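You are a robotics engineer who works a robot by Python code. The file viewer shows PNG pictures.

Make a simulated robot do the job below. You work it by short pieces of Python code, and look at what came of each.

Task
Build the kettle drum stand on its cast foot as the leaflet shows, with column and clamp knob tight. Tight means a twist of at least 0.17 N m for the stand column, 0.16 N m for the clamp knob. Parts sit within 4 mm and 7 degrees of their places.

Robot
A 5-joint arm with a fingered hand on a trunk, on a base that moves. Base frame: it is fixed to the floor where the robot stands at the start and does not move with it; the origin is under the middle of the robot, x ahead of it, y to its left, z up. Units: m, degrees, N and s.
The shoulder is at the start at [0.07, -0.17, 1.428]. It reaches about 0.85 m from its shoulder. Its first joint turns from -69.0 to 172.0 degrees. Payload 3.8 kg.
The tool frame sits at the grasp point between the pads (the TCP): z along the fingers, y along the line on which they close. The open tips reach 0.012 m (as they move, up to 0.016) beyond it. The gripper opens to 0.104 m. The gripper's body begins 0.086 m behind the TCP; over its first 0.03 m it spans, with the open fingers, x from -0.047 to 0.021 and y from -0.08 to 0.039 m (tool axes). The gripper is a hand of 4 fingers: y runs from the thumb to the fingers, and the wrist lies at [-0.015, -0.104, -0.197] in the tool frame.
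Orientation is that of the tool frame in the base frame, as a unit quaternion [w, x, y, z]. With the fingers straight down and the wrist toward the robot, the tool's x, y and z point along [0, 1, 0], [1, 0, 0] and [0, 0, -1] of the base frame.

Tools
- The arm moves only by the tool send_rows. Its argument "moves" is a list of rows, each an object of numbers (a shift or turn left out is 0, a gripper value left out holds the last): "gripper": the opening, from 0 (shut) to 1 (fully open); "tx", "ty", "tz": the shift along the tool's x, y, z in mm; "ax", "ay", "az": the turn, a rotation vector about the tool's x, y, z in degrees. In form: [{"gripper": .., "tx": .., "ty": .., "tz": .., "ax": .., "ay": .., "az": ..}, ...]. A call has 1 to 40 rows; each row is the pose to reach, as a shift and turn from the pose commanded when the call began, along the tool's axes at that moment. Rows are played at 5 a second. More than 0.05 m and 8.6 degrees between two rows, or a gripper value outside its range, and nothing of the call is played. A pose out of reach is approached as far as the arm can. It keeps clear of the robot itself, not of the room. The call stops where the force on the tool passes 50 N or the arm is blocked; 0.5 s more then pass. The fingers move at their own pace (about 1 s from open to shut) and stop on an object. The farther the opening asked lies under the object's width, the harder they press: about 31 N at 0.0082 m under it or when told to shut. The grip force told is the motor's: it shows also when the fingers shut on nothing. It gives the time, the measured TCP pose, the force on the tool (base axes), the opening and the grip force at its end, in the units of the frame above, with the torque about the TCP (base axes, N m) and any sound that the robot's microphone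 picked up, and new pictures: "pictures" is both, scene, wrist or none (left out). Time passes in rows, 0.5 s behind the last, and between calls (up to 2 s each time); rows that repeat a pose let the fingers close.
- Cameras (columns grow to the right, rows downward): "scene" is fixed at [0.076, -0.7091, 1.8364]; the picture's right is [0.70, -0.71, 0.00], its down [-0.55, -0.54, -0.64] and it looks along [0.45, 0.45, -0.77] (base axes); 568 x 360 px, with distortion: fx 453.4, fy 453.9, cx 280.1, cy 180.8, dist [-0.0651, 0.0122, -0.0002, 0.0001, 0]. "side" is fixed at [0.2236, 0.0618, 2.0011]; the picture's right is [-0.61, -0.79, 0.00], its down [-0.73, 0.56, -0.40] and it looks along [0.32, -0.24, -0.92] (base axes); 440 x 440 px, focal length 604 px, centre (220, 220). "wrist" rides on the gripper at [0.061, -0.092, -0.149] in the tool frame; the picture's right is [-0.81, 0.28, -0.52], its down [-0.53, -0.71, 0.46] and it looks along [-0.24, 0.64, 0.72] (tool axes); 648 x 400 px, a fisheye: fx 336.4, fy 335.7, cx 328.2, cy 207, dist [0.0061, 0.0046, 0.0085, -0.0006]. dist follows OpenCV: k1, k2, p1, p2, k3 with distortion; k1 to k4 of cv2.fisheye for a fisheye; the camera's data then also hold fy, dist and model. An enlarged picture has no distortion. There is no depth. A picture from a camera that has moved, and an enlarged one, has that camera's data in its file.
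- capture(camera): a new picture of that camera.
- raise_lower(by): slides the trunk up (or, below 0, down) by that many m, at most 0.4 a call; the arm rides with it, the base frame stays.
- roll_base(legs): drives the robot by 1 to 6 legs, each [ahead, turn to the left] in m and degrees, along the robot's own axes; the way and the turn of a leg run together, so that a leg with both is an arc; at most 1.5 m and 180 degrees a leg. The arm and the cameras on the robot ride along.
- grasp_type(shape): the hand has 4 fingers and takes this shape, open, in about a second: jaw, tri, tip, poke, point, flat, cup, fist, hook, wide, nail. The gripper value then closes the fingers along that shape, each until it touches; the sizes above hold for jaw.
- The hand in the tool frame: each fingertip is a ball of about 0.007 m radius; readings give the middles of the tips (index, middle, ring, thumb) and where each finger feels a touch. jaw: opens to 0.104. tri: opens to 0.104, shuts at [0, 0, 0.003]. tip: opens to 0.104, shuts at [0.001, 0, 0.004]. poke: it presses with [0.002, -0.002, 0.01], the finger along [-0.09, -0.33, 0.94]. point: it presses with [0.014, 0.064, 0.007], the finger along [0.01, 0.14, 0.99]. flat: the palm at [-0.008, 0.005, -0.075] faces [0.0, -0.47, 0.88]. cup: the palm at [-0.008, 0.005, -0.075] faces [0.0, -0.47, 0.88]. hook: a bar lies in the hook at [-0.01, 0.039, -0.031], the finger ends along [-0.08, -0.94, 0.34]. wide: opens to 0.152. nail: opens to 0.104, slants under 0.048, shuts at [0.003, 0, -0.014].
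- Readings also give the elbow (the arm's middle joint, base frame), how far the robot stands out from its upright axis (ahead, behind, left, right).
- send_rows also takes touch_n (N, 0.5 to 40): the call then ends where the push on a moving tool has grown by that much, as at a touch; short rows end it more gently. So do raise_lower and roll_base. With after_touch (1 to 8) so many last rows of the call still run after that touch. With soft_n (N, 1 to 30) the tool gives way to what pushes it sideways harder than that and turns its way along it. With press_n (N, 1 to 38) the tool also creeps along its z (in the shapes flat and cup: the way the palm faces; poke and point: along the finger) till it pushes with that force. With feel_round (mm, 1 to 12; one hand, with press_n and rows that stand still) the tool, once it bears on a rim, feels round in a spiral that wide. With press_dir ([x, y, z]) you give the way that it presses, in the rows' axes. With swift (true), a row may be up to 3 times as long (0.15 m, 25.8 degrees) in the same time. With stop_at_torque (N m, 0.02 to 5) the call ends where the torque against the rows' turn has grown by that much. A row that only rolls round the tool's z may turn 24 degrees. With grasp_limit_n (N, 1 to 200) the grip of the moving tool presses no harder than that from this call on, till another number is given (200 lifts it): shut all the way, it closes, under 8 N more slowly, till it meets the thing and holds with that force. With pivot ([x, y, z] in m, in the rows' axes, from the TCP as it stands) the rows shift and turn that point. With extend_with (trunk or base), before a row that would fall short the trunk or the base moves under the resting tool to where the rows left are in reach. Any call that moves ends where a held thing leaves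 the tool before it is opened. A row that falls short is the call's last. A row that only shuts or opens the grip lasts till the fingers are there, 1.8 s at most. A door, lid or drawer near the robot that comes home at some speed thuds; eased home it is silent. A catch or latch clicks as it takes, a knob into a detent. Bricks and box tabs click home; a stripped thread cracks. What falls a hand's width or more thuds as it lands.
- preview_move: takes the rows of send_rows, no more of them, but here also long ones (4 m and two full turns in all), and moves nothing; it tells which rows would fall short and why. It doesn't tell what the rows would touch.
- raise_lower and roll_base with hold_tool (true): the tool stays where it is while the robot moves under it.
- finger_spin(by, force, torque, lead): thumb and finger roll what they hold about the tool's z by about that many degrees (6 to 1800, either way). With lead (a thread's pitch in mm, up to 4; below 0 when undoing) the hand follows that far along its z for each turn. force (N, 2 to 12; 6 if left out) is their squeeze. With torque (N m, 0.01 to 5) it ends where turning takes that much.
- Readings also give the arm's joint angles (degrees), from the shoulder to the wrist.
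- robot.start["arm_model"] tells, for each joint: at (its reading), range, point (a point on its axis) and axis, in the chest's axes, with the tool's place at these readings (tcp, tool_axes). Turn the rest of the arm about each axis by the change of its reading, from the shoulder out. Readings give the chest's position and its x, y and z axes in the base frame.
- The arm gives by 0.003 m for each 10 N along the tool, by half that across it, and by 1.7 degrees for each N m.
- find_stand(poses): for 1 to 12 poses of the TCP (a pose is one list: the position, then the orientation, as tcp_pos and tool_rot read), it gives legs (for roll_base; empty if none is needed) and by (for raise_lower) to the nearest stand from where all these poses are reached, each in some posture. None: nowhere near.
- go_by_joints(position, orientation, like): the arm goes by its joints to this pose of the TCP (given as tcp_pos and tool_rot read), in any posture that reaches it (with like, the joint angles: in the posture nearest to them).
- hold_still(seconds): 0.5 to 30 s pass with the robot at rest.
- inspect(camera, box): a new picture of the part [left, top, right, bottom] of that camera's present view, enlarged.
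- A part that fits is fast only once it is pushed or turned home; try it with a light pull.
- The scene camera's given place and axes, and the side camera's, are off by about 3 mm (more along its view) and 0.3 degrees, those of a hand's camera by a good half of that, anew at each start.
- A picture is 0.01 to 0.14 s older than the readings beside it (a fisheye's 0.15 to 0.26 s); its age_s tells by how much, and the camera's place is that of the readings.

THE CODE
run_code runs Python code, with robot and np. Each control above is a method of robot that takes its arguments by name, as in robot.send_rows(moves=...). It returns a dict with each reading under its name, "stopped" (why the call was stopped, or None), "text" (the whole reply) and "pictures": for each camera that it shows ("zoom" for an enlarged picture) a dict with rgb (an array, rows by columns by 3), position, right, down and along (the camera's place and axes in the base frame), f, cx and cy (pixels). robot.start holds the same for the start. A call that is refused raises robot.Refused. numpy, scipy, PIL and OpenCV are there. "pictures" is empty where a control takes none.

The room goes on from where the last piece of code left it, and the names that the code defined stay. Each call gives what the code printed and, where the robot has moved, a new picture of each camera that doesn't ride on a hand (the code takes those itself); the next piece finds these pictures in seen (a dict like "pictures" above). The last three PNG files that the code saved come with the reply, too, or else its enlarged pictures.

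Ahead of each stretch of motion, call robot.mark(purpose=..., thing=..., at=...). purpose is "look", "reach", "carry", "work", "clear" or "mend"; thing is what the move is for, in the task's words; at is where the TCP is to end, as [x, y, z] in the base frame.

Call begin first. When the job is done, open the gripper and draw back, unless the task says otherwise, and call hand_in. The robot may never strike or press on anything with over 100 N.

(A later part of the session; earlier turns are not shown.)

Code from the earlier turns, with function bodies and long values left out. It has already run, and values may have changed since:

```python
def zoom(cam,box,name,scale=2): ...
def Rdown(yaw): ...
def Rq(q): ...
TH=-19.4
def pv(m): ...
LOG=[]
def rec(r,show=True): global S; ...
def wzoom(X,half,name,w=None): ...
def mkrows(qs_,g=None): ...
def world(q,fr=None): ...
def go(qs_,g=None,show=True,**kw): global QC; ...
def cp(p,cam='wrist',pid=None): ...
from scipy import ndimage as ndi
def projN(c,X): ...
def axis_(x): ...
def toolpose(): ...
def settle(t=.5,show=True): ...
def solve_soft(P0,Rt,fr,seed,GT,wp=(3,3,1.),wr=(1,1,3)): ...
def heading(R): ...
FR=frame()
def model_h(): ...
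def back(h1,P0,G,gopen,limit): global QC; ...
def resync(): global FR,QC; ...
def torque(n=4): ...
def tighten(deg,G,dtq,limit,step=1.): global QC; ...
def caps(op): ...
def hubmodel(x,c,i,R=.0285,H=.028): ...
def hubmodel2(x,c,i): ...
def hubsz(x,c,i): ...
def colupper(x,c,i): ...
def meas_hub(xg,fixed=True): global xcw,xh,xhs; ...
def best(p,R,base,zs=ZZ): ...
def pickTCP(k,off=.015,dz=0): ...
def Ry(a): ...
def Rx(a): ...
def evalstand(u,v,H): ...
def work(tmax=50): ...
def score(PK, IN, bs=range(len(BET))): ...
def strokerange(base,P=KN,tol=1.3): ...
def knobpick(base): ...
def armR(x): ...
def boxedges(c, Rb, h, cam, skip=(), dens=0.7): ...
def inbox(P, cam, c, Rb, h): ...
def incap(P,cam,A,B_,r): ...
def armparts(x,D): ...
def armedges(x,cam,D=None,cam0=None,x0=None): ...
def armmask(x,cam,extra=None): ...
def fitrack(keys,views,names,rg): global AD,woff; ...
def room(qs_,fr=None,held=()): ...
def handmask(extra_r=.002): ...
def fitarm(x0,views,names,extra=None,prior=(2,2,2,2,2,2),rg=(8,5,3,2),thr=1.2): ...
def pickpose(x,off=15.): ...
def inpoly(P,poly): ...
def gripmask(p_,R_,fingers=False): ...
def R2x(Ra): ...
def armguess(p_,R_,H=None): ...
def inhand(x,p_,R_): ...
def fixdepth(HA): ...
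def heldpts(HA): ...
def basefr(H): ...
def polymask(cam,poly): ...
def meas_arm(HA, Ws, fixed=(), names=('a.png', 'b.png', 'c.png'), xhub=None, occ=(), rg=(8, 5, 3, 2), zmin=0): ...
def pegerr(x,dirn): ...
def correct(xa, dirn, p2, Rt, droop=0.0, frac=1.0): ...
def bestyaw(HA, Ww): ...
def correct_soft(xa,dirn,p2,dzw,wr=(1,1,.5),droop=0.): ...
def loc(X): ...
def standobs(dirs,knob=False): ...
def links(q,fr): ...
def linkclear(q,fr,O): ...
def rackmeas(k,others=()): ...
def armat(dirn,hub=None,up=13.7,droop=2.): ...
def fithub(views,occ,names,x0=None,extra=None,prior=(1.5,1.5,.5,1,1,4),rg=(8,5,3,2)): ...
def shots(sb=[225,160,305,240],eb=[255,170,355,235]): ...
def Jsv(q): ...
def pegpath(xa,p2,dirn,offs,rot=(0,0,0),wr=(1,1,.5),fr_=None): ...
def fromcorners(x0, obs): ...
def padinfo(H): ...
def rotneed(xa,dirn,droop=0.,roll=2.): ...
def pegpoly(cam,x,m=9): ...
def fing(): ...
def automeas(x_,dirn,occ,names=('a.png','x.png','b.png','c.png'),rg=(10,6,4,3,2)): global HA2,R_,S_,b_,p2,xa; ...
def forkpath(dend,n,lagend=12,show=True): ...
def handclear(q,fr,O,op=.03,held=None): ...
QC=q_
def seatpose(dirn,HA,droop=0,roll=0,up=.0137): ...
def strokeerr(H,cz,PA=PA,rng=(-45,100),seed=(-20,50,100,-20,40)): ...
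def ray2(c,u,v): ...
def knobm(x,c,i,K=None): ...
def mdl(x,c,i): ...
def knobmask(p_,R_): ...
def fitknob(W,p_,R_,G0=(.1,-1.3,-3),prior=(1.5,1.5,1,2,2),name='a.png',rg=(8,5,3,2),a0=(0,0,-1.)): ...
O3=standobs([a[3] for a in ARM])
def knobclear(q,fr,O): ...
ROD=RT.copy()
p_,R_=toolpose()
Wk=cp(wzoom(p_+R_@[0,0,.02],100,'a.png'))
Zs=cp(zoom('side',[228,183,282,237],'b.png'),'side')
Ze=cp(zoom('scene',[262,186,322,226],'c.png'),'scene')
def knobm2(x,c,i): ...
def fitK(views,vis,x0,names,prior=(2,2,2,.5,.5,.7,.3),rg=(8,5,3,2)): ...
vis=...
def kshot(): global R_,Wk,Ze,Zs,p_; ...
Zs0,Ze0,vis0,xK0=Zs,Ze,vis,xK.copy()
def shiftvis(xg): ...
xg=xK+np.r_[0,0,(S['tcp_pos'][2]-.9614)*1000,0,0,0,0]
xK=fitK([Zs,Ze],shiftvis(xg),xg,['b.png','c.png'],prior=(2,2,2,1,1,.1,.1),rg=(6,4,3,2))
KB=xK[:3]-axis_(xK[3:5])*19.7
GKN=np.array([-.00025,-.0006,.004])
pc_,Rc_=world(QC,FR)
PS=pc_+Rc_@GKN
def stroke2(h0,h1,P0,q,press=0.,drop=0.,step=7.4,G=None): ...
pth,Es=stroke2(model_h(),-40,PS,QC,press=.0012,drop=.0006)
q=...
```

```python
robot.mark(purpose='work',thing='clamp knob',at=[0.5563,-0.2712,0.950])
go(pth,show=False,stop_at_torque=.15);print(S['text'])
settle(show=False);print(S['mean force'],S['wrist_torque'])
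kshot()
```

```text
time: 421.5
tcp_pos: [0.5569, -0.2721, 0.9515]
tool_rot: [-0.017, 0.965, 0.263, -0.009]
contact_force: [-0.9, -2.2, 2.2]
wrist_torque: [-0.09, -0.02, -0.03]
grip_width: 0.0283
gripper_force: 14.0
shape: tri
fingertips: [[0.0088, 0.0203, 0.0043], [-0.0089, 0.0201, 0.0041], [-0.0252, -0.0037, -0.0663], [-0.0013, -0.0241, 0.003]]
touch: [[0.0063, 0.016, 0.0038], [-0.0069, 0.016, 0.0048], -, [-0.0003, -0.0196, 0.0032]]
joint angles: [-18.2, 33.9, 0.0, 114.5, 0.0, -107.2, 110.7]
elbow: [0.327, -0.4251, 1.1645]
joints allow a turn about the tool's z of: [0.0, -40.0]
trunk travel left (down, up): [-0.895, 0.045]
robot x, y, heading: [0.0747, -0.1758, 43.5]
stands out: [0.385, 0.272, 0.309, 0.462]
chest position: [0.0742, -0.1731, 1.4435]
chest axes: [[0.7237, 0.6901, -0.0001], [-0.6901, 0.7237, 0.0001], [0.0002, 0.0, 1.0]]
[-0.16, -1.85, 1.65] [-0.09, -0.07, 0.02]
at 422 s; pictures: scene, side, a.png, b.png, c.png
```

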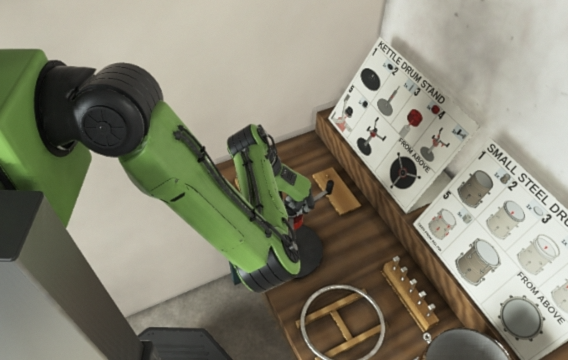

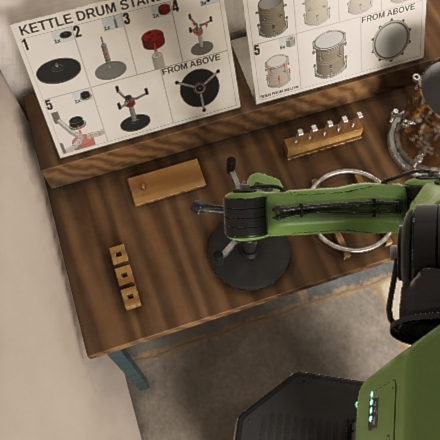

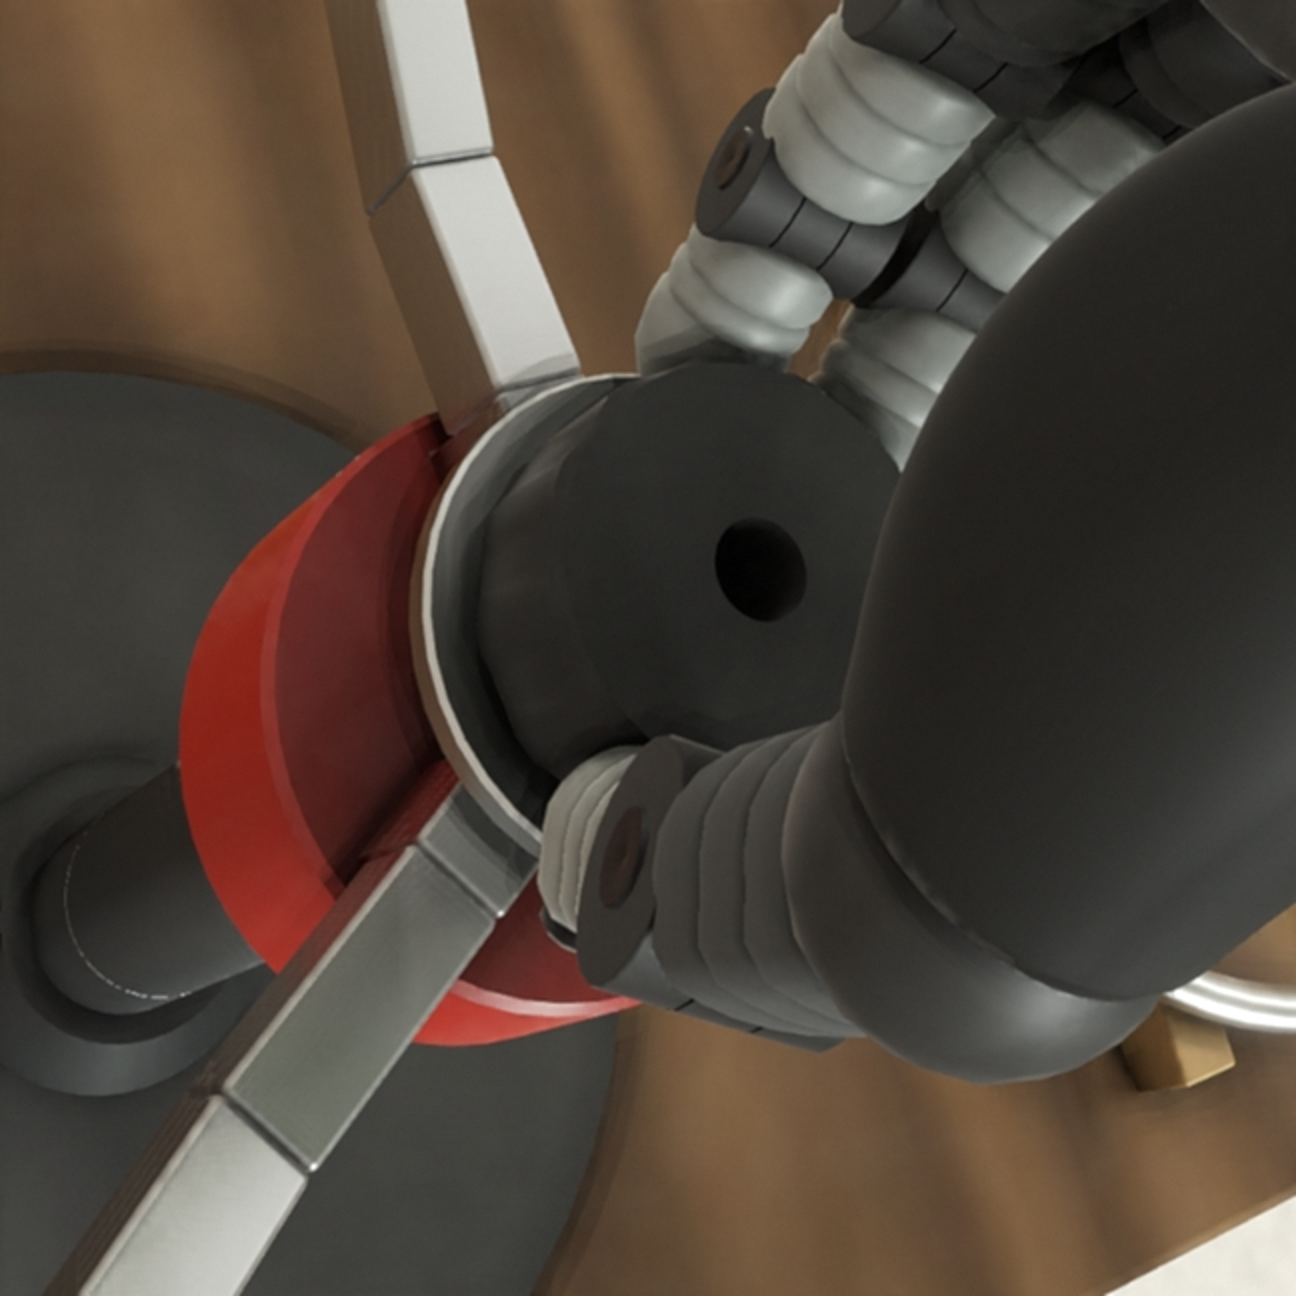

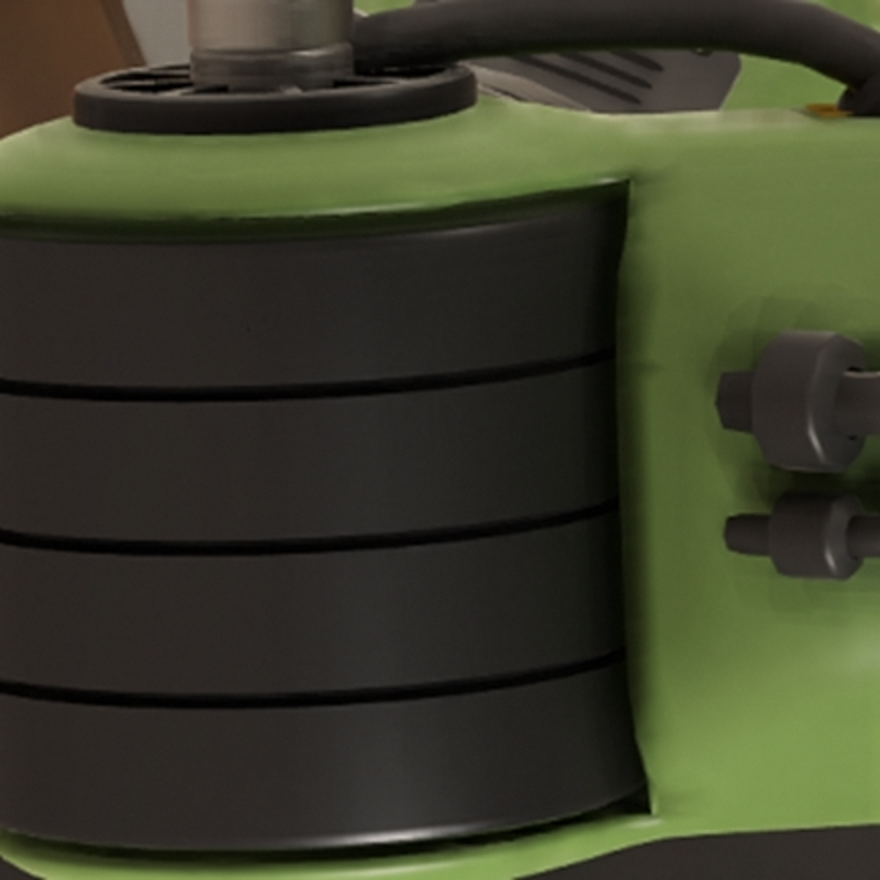

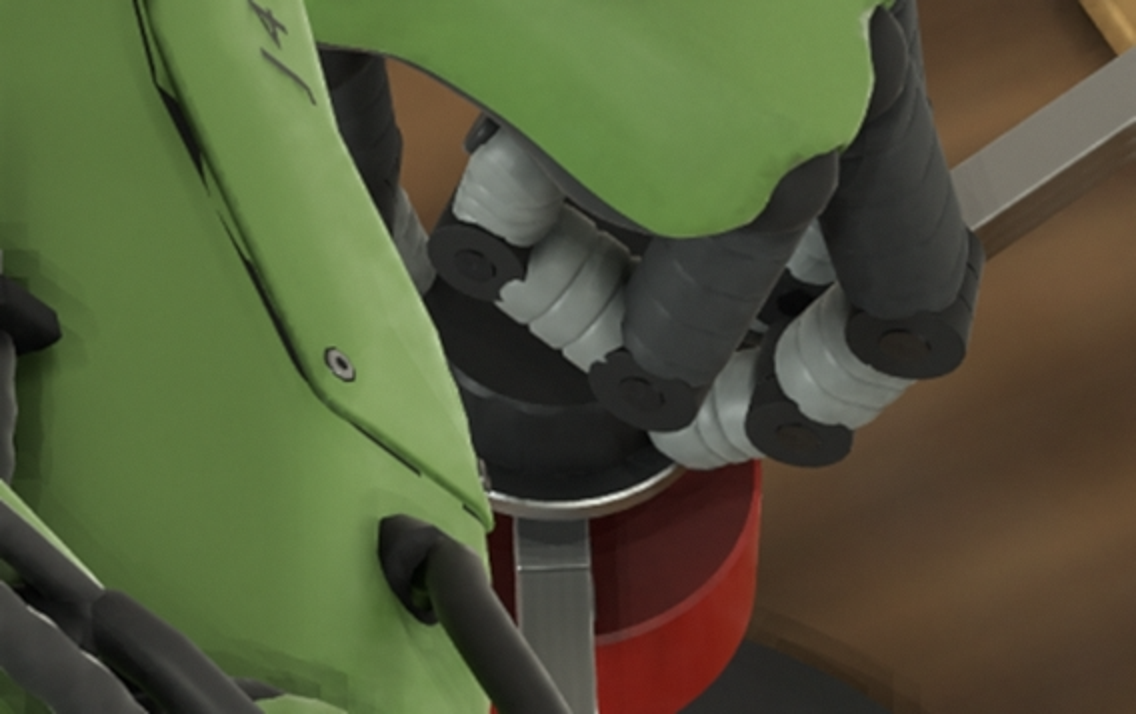

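```python
def washer_z(name=None,us=(498,508,518,528,538)):
    c=cp(zoom('scene',[262,188,322,228],name or 'z.png'),'scene');im=ndi.gaussian_filter(c['rgb'].astype(float).mean(2),.7);zs=[]
    for u in us:
        vs=np.arange(480,560,.5);g=ndi.map_coordinates(im,[vs/2-.5,np.full(len(vs),u/2-.5)],order=3);j=np.argmax((g[6:]-g[:-6])*(np.arange(len(g)-6)>=0));v=vs[j+3]
        o,d=ray2(c,u,v);w=o[:2]-ROD[:2];A=d[:2]@d[:2];B=w@d[:2];t=(-B-np.sqrt(B*B-A*(w@w-.02238**2)))/A;zs.append((o+t*d)[2]*1000)
    return round(float(np.median(zs))-3.5,2),np.round(zs,1)
print('washer bottom z',washer_z())
PS0=PS-[0,0,.0008]
back(82,PS0,GKN,.42,14);print(washer_z('b.png'))
pth,Es=stroke2(82,-40,PS0,QC,press=.0008,drop=.0005);go(pth,show=False,stop_at_torque=.15);print(S['time'],S['stopped'],S['contact_force'],S['wrist_torque'],[l for l in S['text'].split('\n') if 'sound' in l or 'heard' in l])
print(washer_z('c.png'))
```

```text
washer bottom z (936.89, array([940.4, 940.4, 940.3, 940.5, 940.4]))
back: t 428.3 None F [-1.2, -1.0, -0.3] grip 0.0315 9.9 dq [-0.   0.1 -0.  -0.   0.2]
(936.86, array([940.4, 940.4, 940.3, 940.5, 940.3]))
432.6 None [-2.6, 1.1, 0.2] [-0.04, -0.04, 0.04] []
(936.51, array([940.2, 940. , 940.1, 940. , 940. ]))
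at 433 s; pictures: scene, side, z.png, b.png, c.png
```

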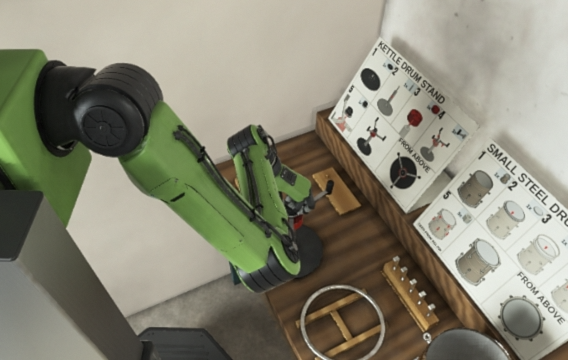

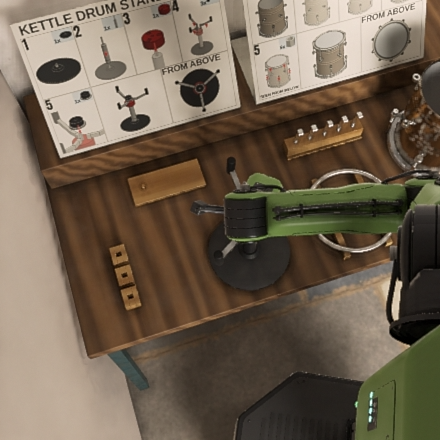

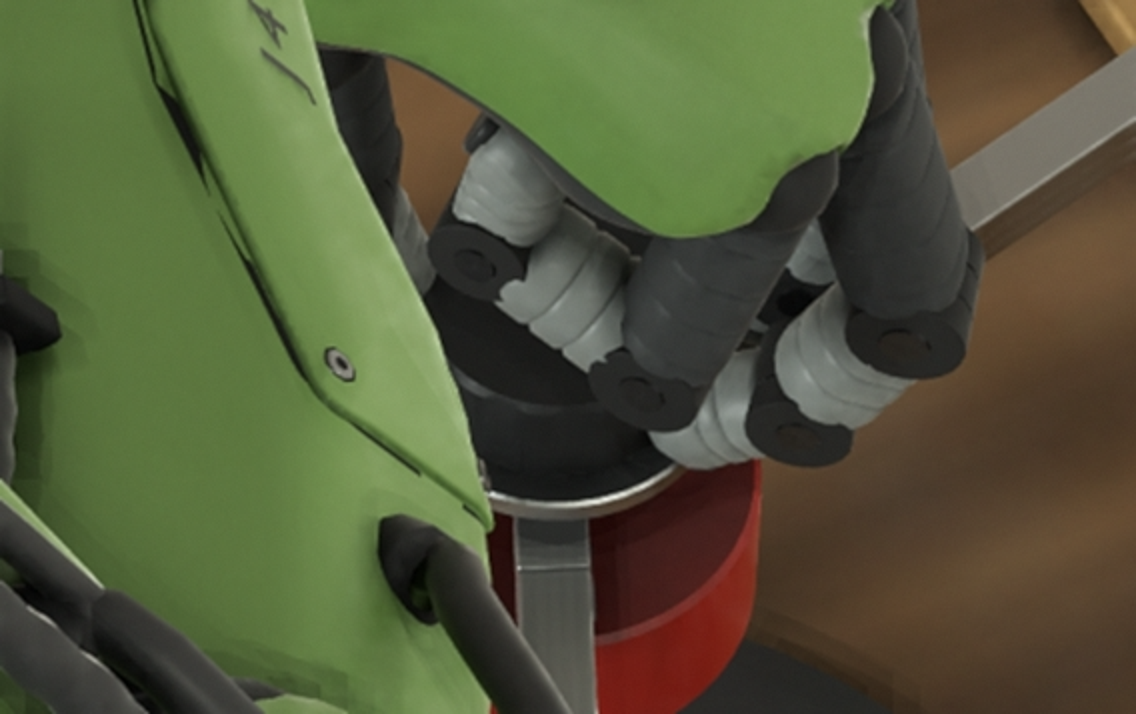

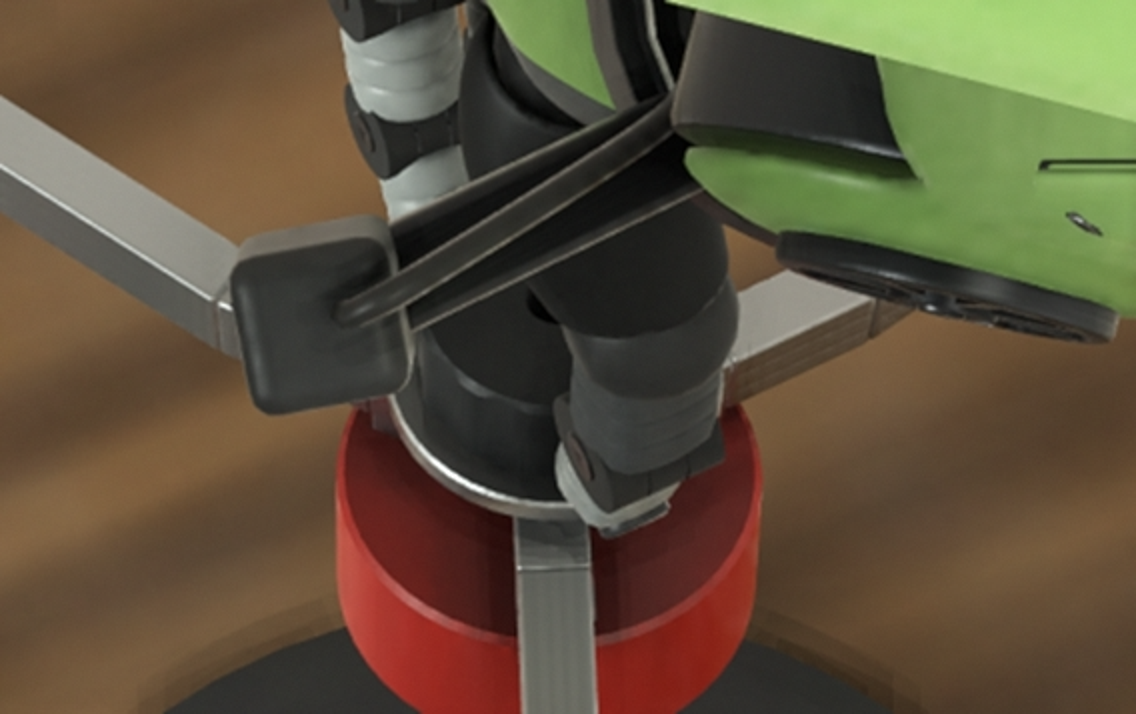

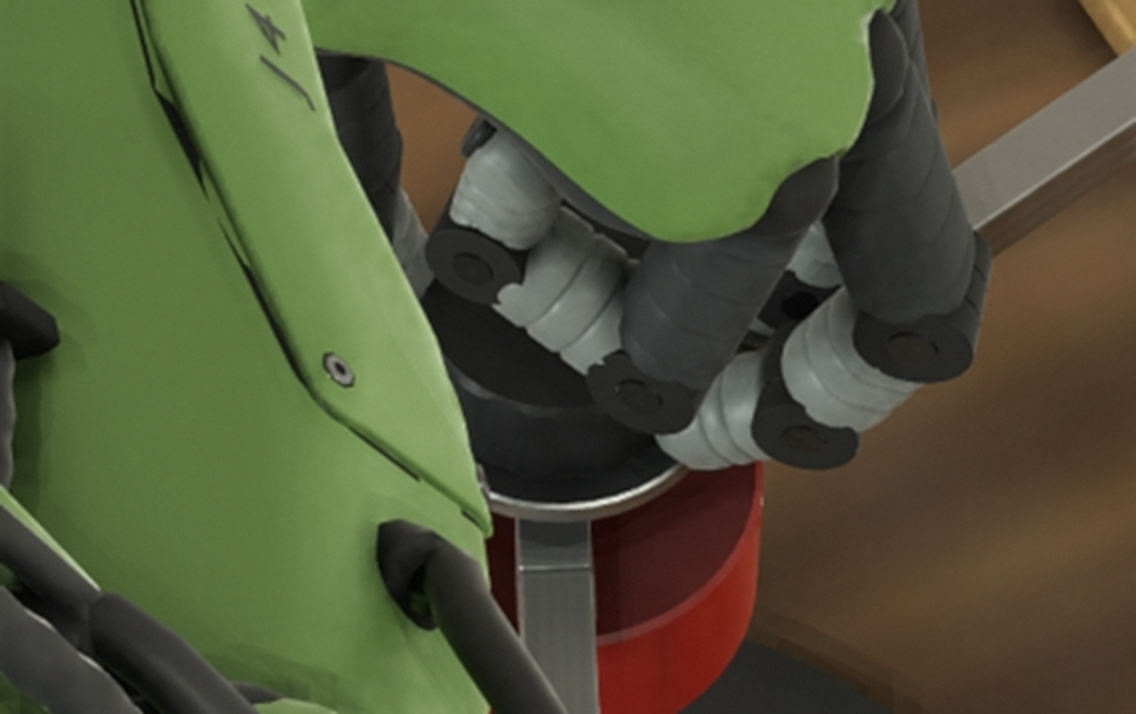

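```python
for dzz in (0,.001,.002,.003,.004):
    pb,Eb=stroke2(-40,88,PS0-[0,0,dzz],QC);pf,Ef=stroke2(86,-46,PS0-[0,0,dzz],pb[-1],drop=.0005)
    print(dzz,np.hypot(Ef[:,3],Ef[:,4]).round(1),pf[-1].round(0),round(min(handclear(q,FR,O3[2:],.045) for q in pf),4))
print(pv(mkrows(pb))[:100],S['tcp_pos'])
```

```text
0 [0.4 0.7 1.3 1.5 1.4 1.1 0.7 0.5 0.4 0.5 0.8 1.3 1.8 2.2 2.5 2.7 2.8 2.7 2.5 2.1] [ -16.   33.  113. -110.  114.] 0.0054
0.001 [0.9 0.3 1.  1.3 1.2 1.  0.7 0.4 0.4 0.6 0.9 1.4 1.8 2.3 2.6 2.8 2.9 2.8 2.5 2.2] [ -16.   33.  113. -110.  114.] 0.0044
0.002 [1.3 0.1 0.7 1.  1.  0.8 0.6 0.4 0.4 0.6 1.  1.4 1.9 2.3 2.7 2.9 2.9 2.8 2.6 2.2] [ -16.   33.  113. -110.  114.] 0.0034
0.003 [1.7 0.5 0.4 0.8 0.8 0.7 0.5 0.4 0.4 0.6 1.  1.5 2.  2.4 2.7 3.  3.  2.9 2.7 2.3] [ -16.   32.  113. -110.  114.] 0.0023
0.004 [2.2 0.8 0.1 0.5 0.7 0.6 0.5 0.4 0.4 0.7 1.1 1.6 2.  2.5 2.8 3.  3.1 3.  2.7 2.4] [ -16.   32.  112. -110.  114.] 0.0013
every row is in reach [0.5568, -0.2722, 0.9512]
at 433 s; pictures: scene, side
```

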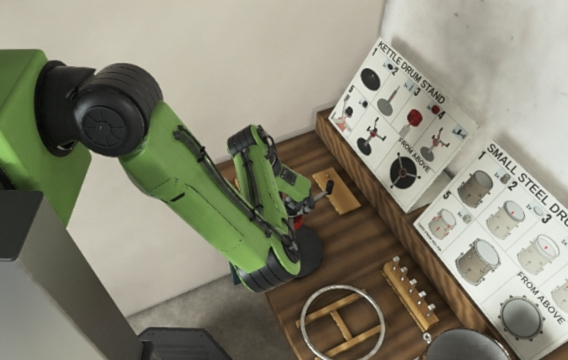

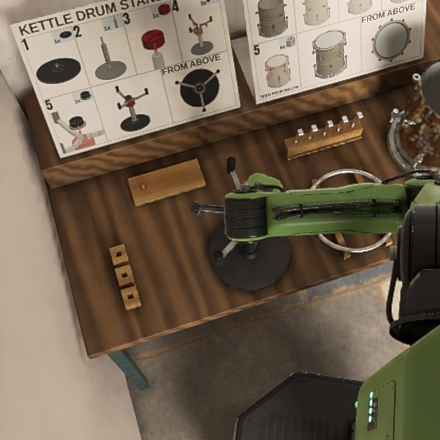

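```python
def snd(): return [l for l in S['text'].split('\n') if 'sound' in l or 'heard' in l or 'reach' in l]
def cycle(dzz,tq=.15,step=7.6,lim=14,h1=-46):
    P0=PS0-[0,0,dzz]
    back(86,P0,GKN,.40,lim)
    assert not S['stopped']
    pth,Es=stroke2(86,h1,P0,QC,drop=.0005,step=step);go(pth,show=False,stop_at_torque=tq)
    if S['stopped']: resync()
    z=washer_z('c.png')[0];print('  fwd',S['time'],S['stopped'],S['tcp_pos'],'F',S['contact_force'],'T',S['wrist_torque'],snd(),'washer',z);return z
for k in range(4):
    z=cycle(.0004*(k+1))
    if S['stopped']: break
```

```text
back: t 438.9 None F [0.1, 1.1, 0.5] grip 0.0301 10.0 dq [ 0.1 -0.1 -0.1  0.  -0.1]
  fwd 443.3 None [0.5568, -0.2734, 0.9514] F [-0.5, -0.5, 0.4] T [-0.09, -0.04, 0.05] [] washer 936.11
back: t 450.0 None F [-0.7, -0.5, -0.4] grip 0.0278 14.2 dq [ 0.  -0.1  0.3 -0.6 -0.1]
  fwd 454.5 None [0.557, -0.2736, 0.9497] F [-1.7, 0.9, 1.1] T [-0.06, -0.06, 0.08] [] washer 935.58
back: t 461.2 None F [-1.1, -0.3, 0.2] grip 0.0308 10.2 dq [ 0.   0.3 -0.1  0.2  0.3]
  fwd 466.2 None [0.5587, -0.2722, 0.9495] F [-1.7, 0.3, 0.3] T [-0.06, -0.03, 0.04] [] washer 935.11
back: t 473.1 None F [-1.2, -1.2, -0.3] grip 0.0294 14.7 dq [ 0.2 -0.2 -0.  -0.1 -0.1]
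  fwd 477.5 None [0.5579, -0.2723, 0.9497] F [-2.0, -1.1, 0.1] T [-0.14, -0.01, 0.04] [] washer 934.76
at 477 s; pictures: scene, side, c.png
```

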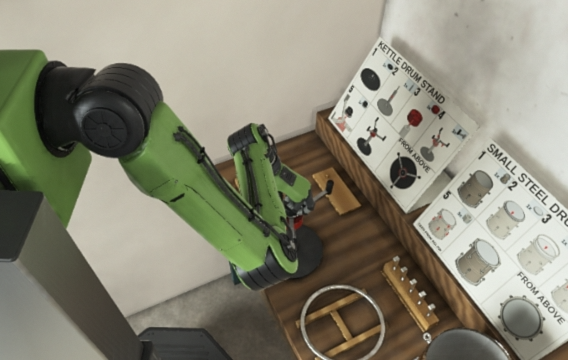

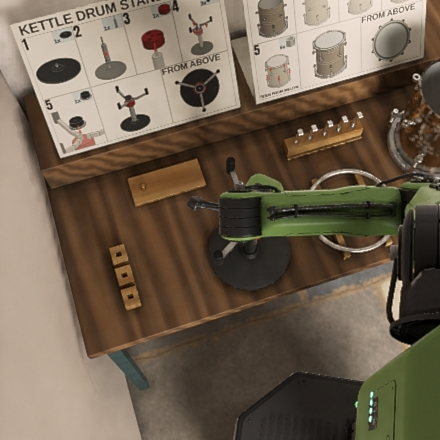

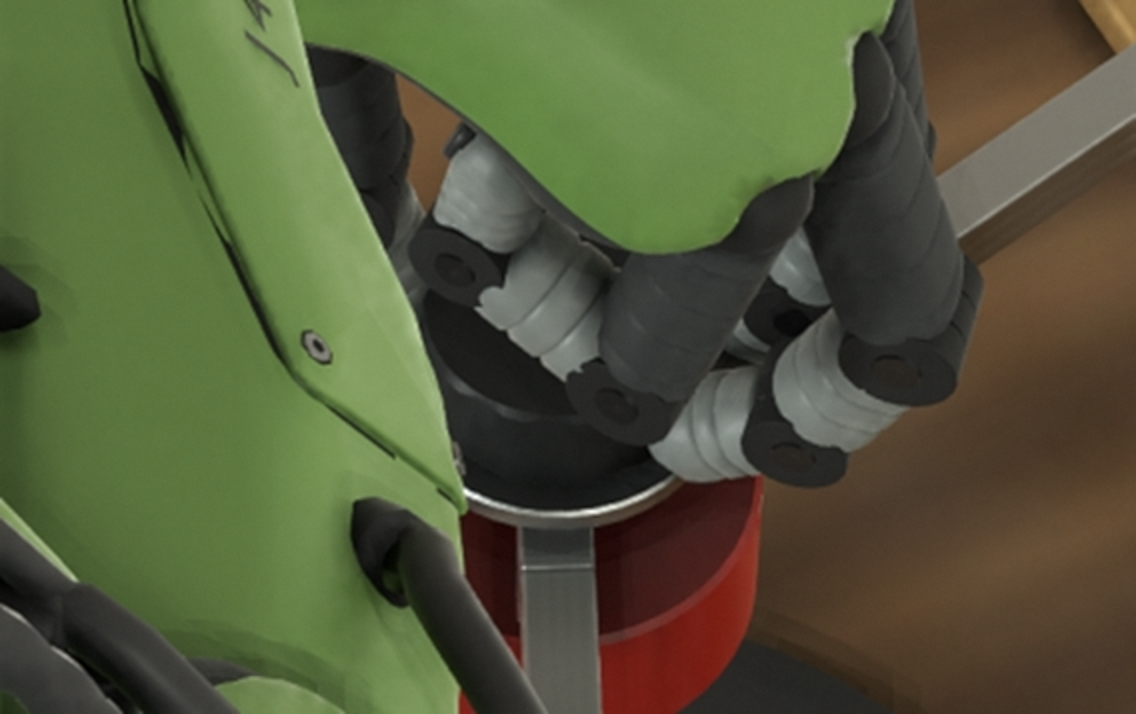

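```python
for k in range(4):
    z=cycle(min(.0026,.0016+.0003*(k+1)))
    if S['stopped']: break
p_,R_=toolpose();Wk=cp(wzoom(p_+R_@[0,0,.015],90,'a.png'))
```

```text
back: t 484.0 None F [-0.2, -2.3, -0.3] grip 0.0305 14.2 dq [ 0.1 -0.1  0.  -0.3 -0.1]
  fwd 488.5 None [0.5561, -0.2727, 0.9497] F [-3.5, -1.5, 0.4] T [-0.09, -0.02, 0.06] [] washer 934.35
back: t 495.2 None F [-1.8, -2.1, -0.1] grip 0.0306 13.5 dq [ 0.  -0.1  0.1 -0.2 -0.1]
  fwd 499.5 None [0.5581, -0.2725, 0.9477] F [-0.8, 0.6, 1.0] T [-0.09, -0.05, 0.02] [] washer 933.77
back: t 506.2 None F [-1.1, -0.3, 0.2] grip 0.0326 10.5 dq [ 0.  -0.1  0.1 -0.3 -0.1]
  fwd 510.5 None [0.5578, -0.2725, 0.9492] F [-1.0, 0.5, 0.2] T [-0.11, -0.03, 0.05] [] washer 933.18
back: t 517.0 None F [0.5, 0.0, -0.7] grip 0.0316 11.7 dq [-0.1  0.2  0.1 -0.3  0.2]
  fwd 521.5 None [0.5562, -0.2732, 0.9502] F [-2.0, -0.4, 0.3] T [-0.11, -0.08, 0.05] [] washer 932.89
at 522 s; pictures: scene, side, c.png, a.png
```

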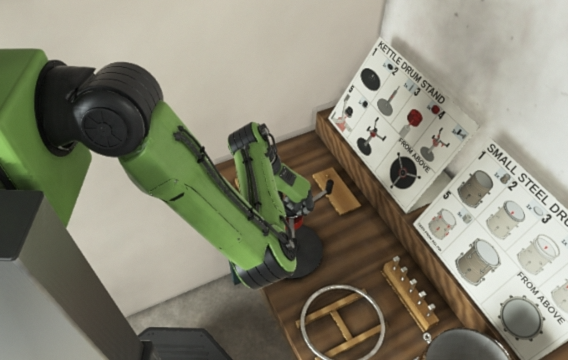

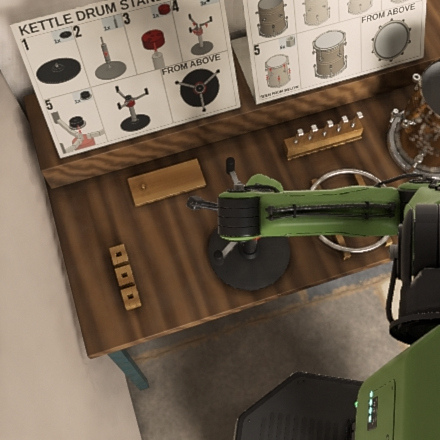

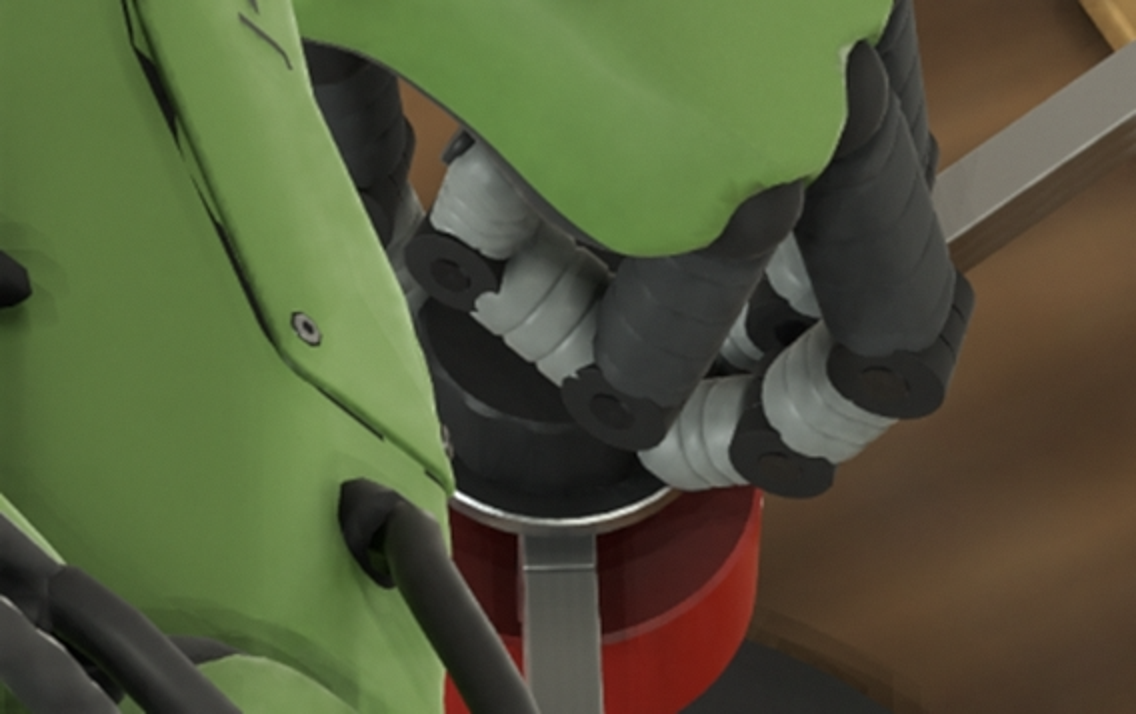

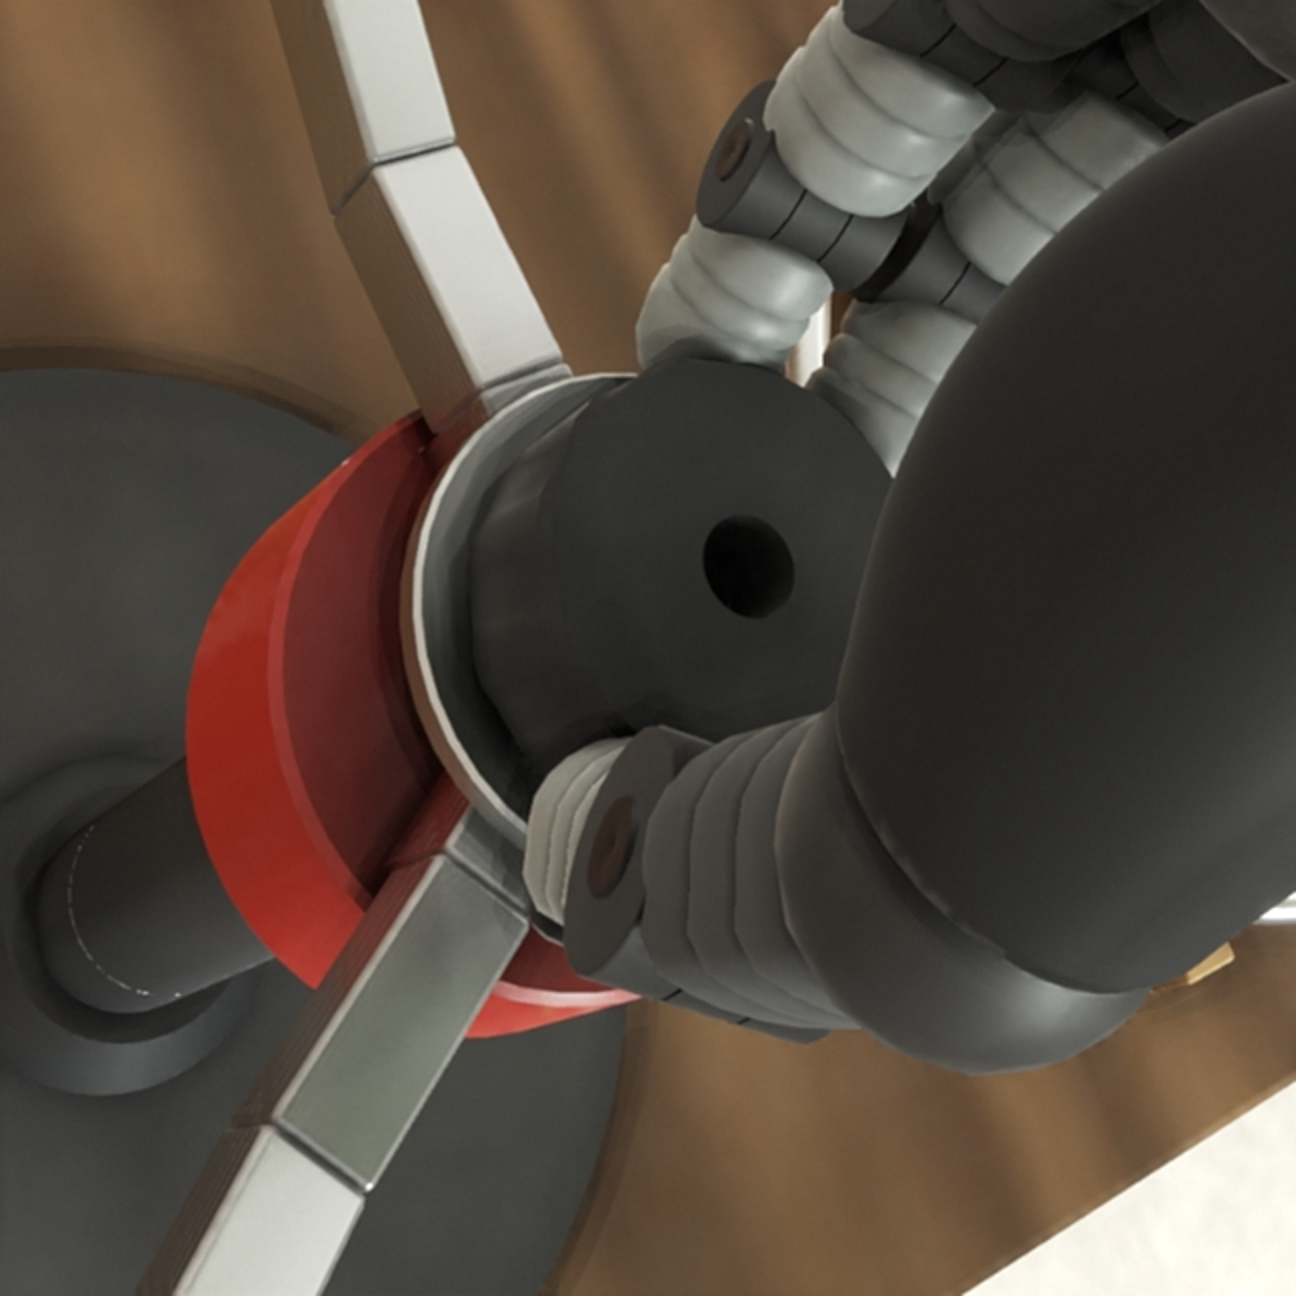

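```python
for k in range(3):
    z=cycle(.0026,step=6. if k==0 else 5.)
    if S['stopped']: break
p_,R_=toolpose();Wk=cp(wzoom(p_+R_@[0,0,.015],90,'a.png'));print(heading(Rq(S['tool_rot'])))
```

```text
back: t 528.2 None F [-1.4, -1.6, 0.0] grip 0.0293 13.3 dq [ 0.2 -0.2  0.  -0.1 -0.1]
  fwd 533.6 None [0.559, -0.2722, 0.9483] F [-2.5, 0.9, -0.4] T [-0.1, -0.06, 0.07] [] washer 932.49
back: t 540.5 None F [-0.1, -1.0, -0.8] grip 0.0287 13.9 dq [ 0.1  0.1  0.1 -0.1  0.2]
!! joints differ [-38.5305  40.0998  -3.4769  96.1702 -48.6262] stopped in row 5: the torque grew by the amount asked; the commanded pose is now the measured one
  fwd 542.1 stopped in row 5: the torque grew by the amount asked; the commanded pose is now the measured one [0.5568, -0.2697, 0.9494] F [-1.0, -0.2, 1.0] T [0.1, -0.09, 0.15] [] washer 932.42
71.58773748368705
at 542 s; pictures: scene, side, c.png, a.png
```

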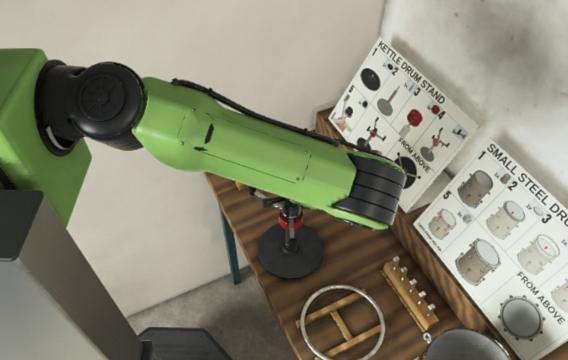

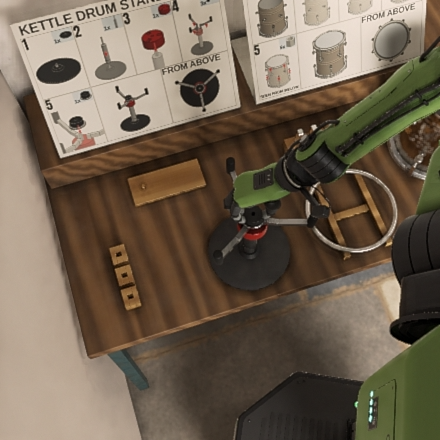

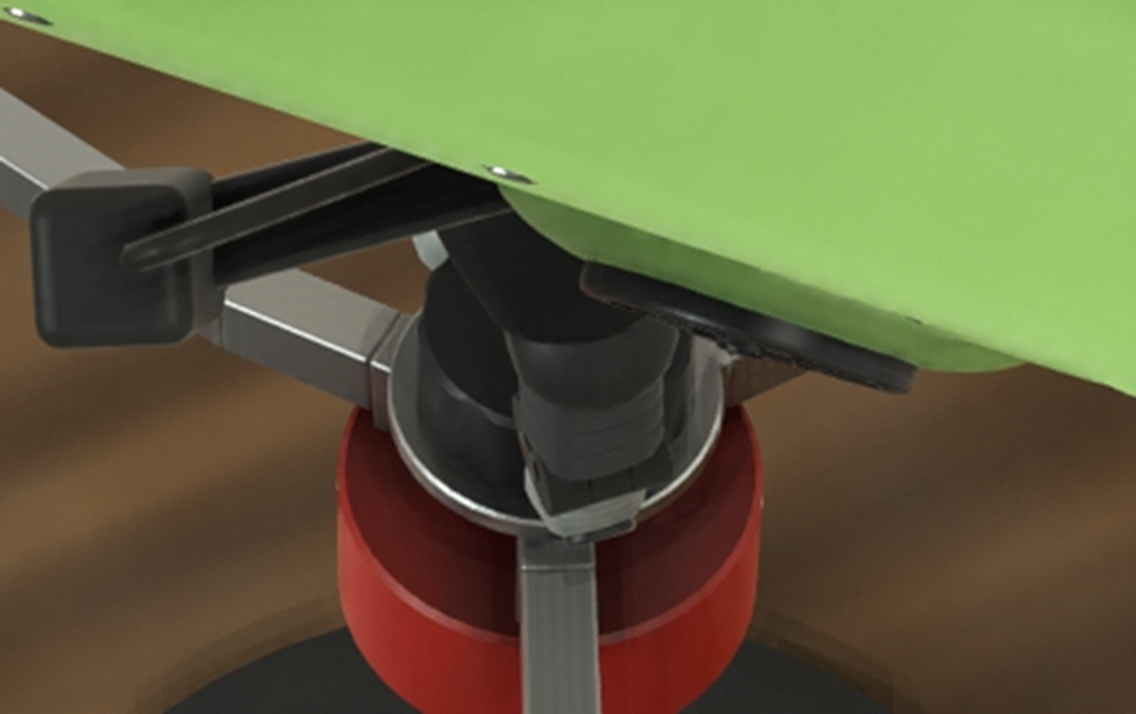

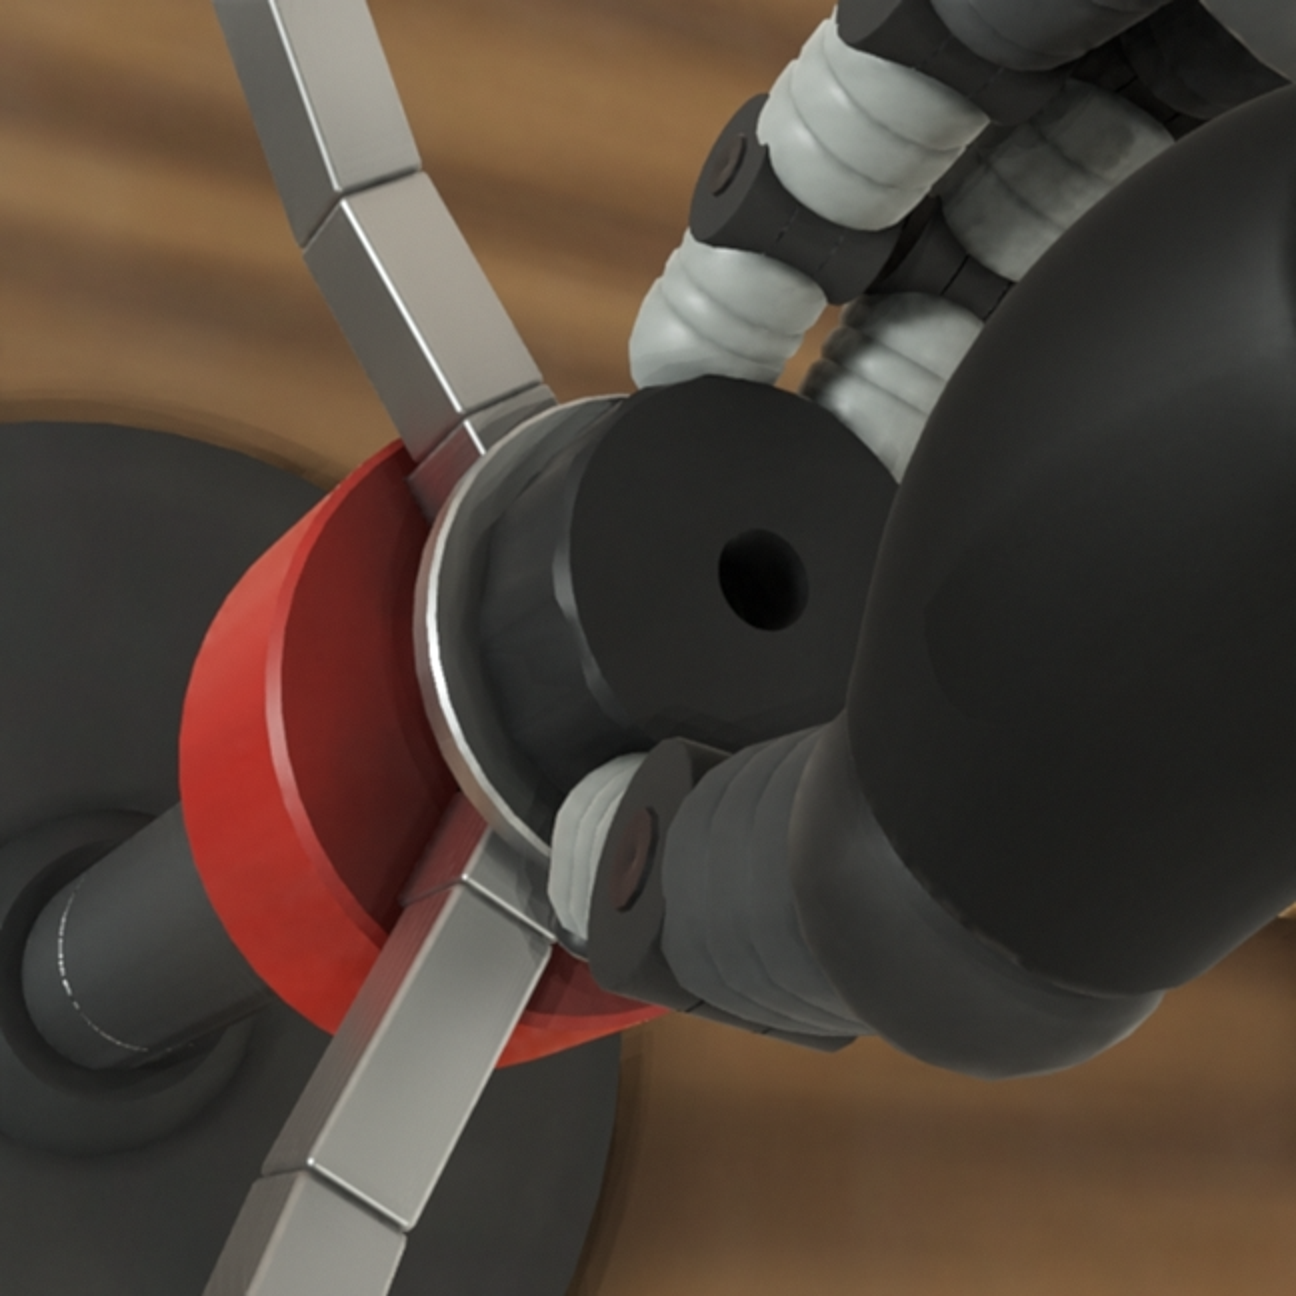

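```python
for i,r in enumerate(LOG):
    if 197<r.get('time',0)<250 and 'tcp_pos' in r: print(i,r['time'],'hd',round(heading(Rq(r['tool_rot'])),1),'grip',r['gripper_force'],'T',r['wrist_torque'],r['stopped'])
torque(2)
```

```text
49 197.5 hd 83.8 grip 11.4 T [0.0, -0.02, 0.0] None
50 201.5 hd -25.2 grip 10.6 T [-0.07, -0.08, 0.03] None
51 207.6 hd 83.6 grip 10.4 T [0.02, 0.01, -0.01] None
52 211.4 hd -25.2 grip 15.0 T [-0.09, -0.07, 0.03] None
53 217.7 hd 83.8 grip 10.0 T [-0.04, -0.01, -0.01] None
54 222.3 hd -25.2 grip 14.4 T [-0.11, -0.09, 0.02] None
55 227.3 hd 70.0 grip 0.0 T [0.01, 0.02, 0.0] None
56 228.8 hd 70.0 grip 9.7 T [-0.02, 0.02, -0.03] None
57 232.3 hd -25.1 grip 14.2 T [-0.06, -0.09, 0.05] None
58 238.5 hd 82.1 grip 11.0 T [0.01, -0.02, 0.02] None
59 243.2 hd 14.0 grip 14.8 T [-0.01, -0.04, 0.15] stopped in row 16: the torque grew by the amount asked; the commanded pose is now the measured one
60 243.7 hd 14.0 grip 14.5 T [0.04, -0.04, 0.2] None
61 247.3 hd 5.8 grip 23.7 T [-0.01, -0.03, 0.28] stopped in row 10: the torque grew by the amount asked; the commanded pose is now the measured one
62 247.8 hd 5.6 grip 23.8 T [-0.01, -0.06, 0.29] None
63 248.4 hd 5.6 grip 24.3 T [-0.05, -0.08, 0.25] None
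64 248.9 hd 5.6 grip 24.0 T [-0.02, -0.08, 0.26] None
torque [ 0.06  -0.065  0.175] [0.19 0.16] F [-0.38, 0.65, -0.02] grip 14.0 hd 71.7
at 543 s; pictures: scene, side
```

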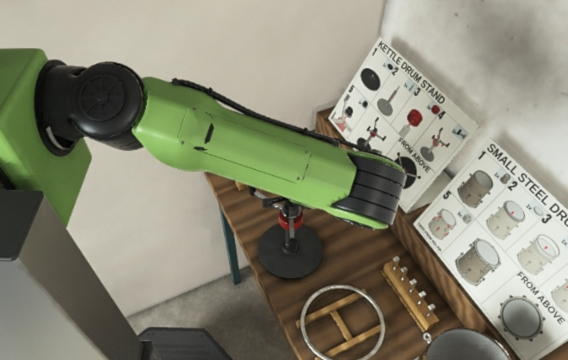

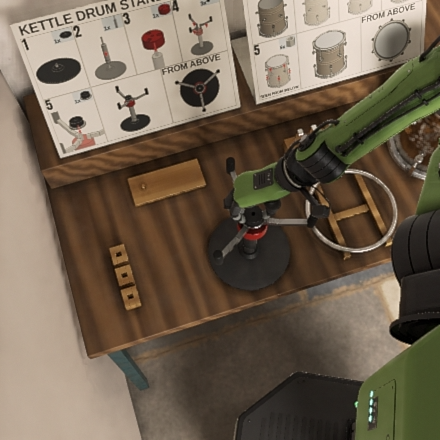

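```python
tighten(16,GKN,.09,20);torque(3);print(washer_z('c.png',us=(440,455,470,485,500)))
p_,R_=toolpose();Wk=cp(wzoom(p_+R_@[0,0,.015],90,'a.png'))
```

```text
None [-0.02, -0.08, 0.09] []
torque [ 0.037 -0.083  0.057] [0.02 0.08 0.07] F [0.51, -2.98, 0.39] grip 20.4 hd 55.1
(929.1, array([931.5, 932.5, 932.9, 932.9, 932.6]))
at 549 s; pictures: scene, side, c.png, a.png
```

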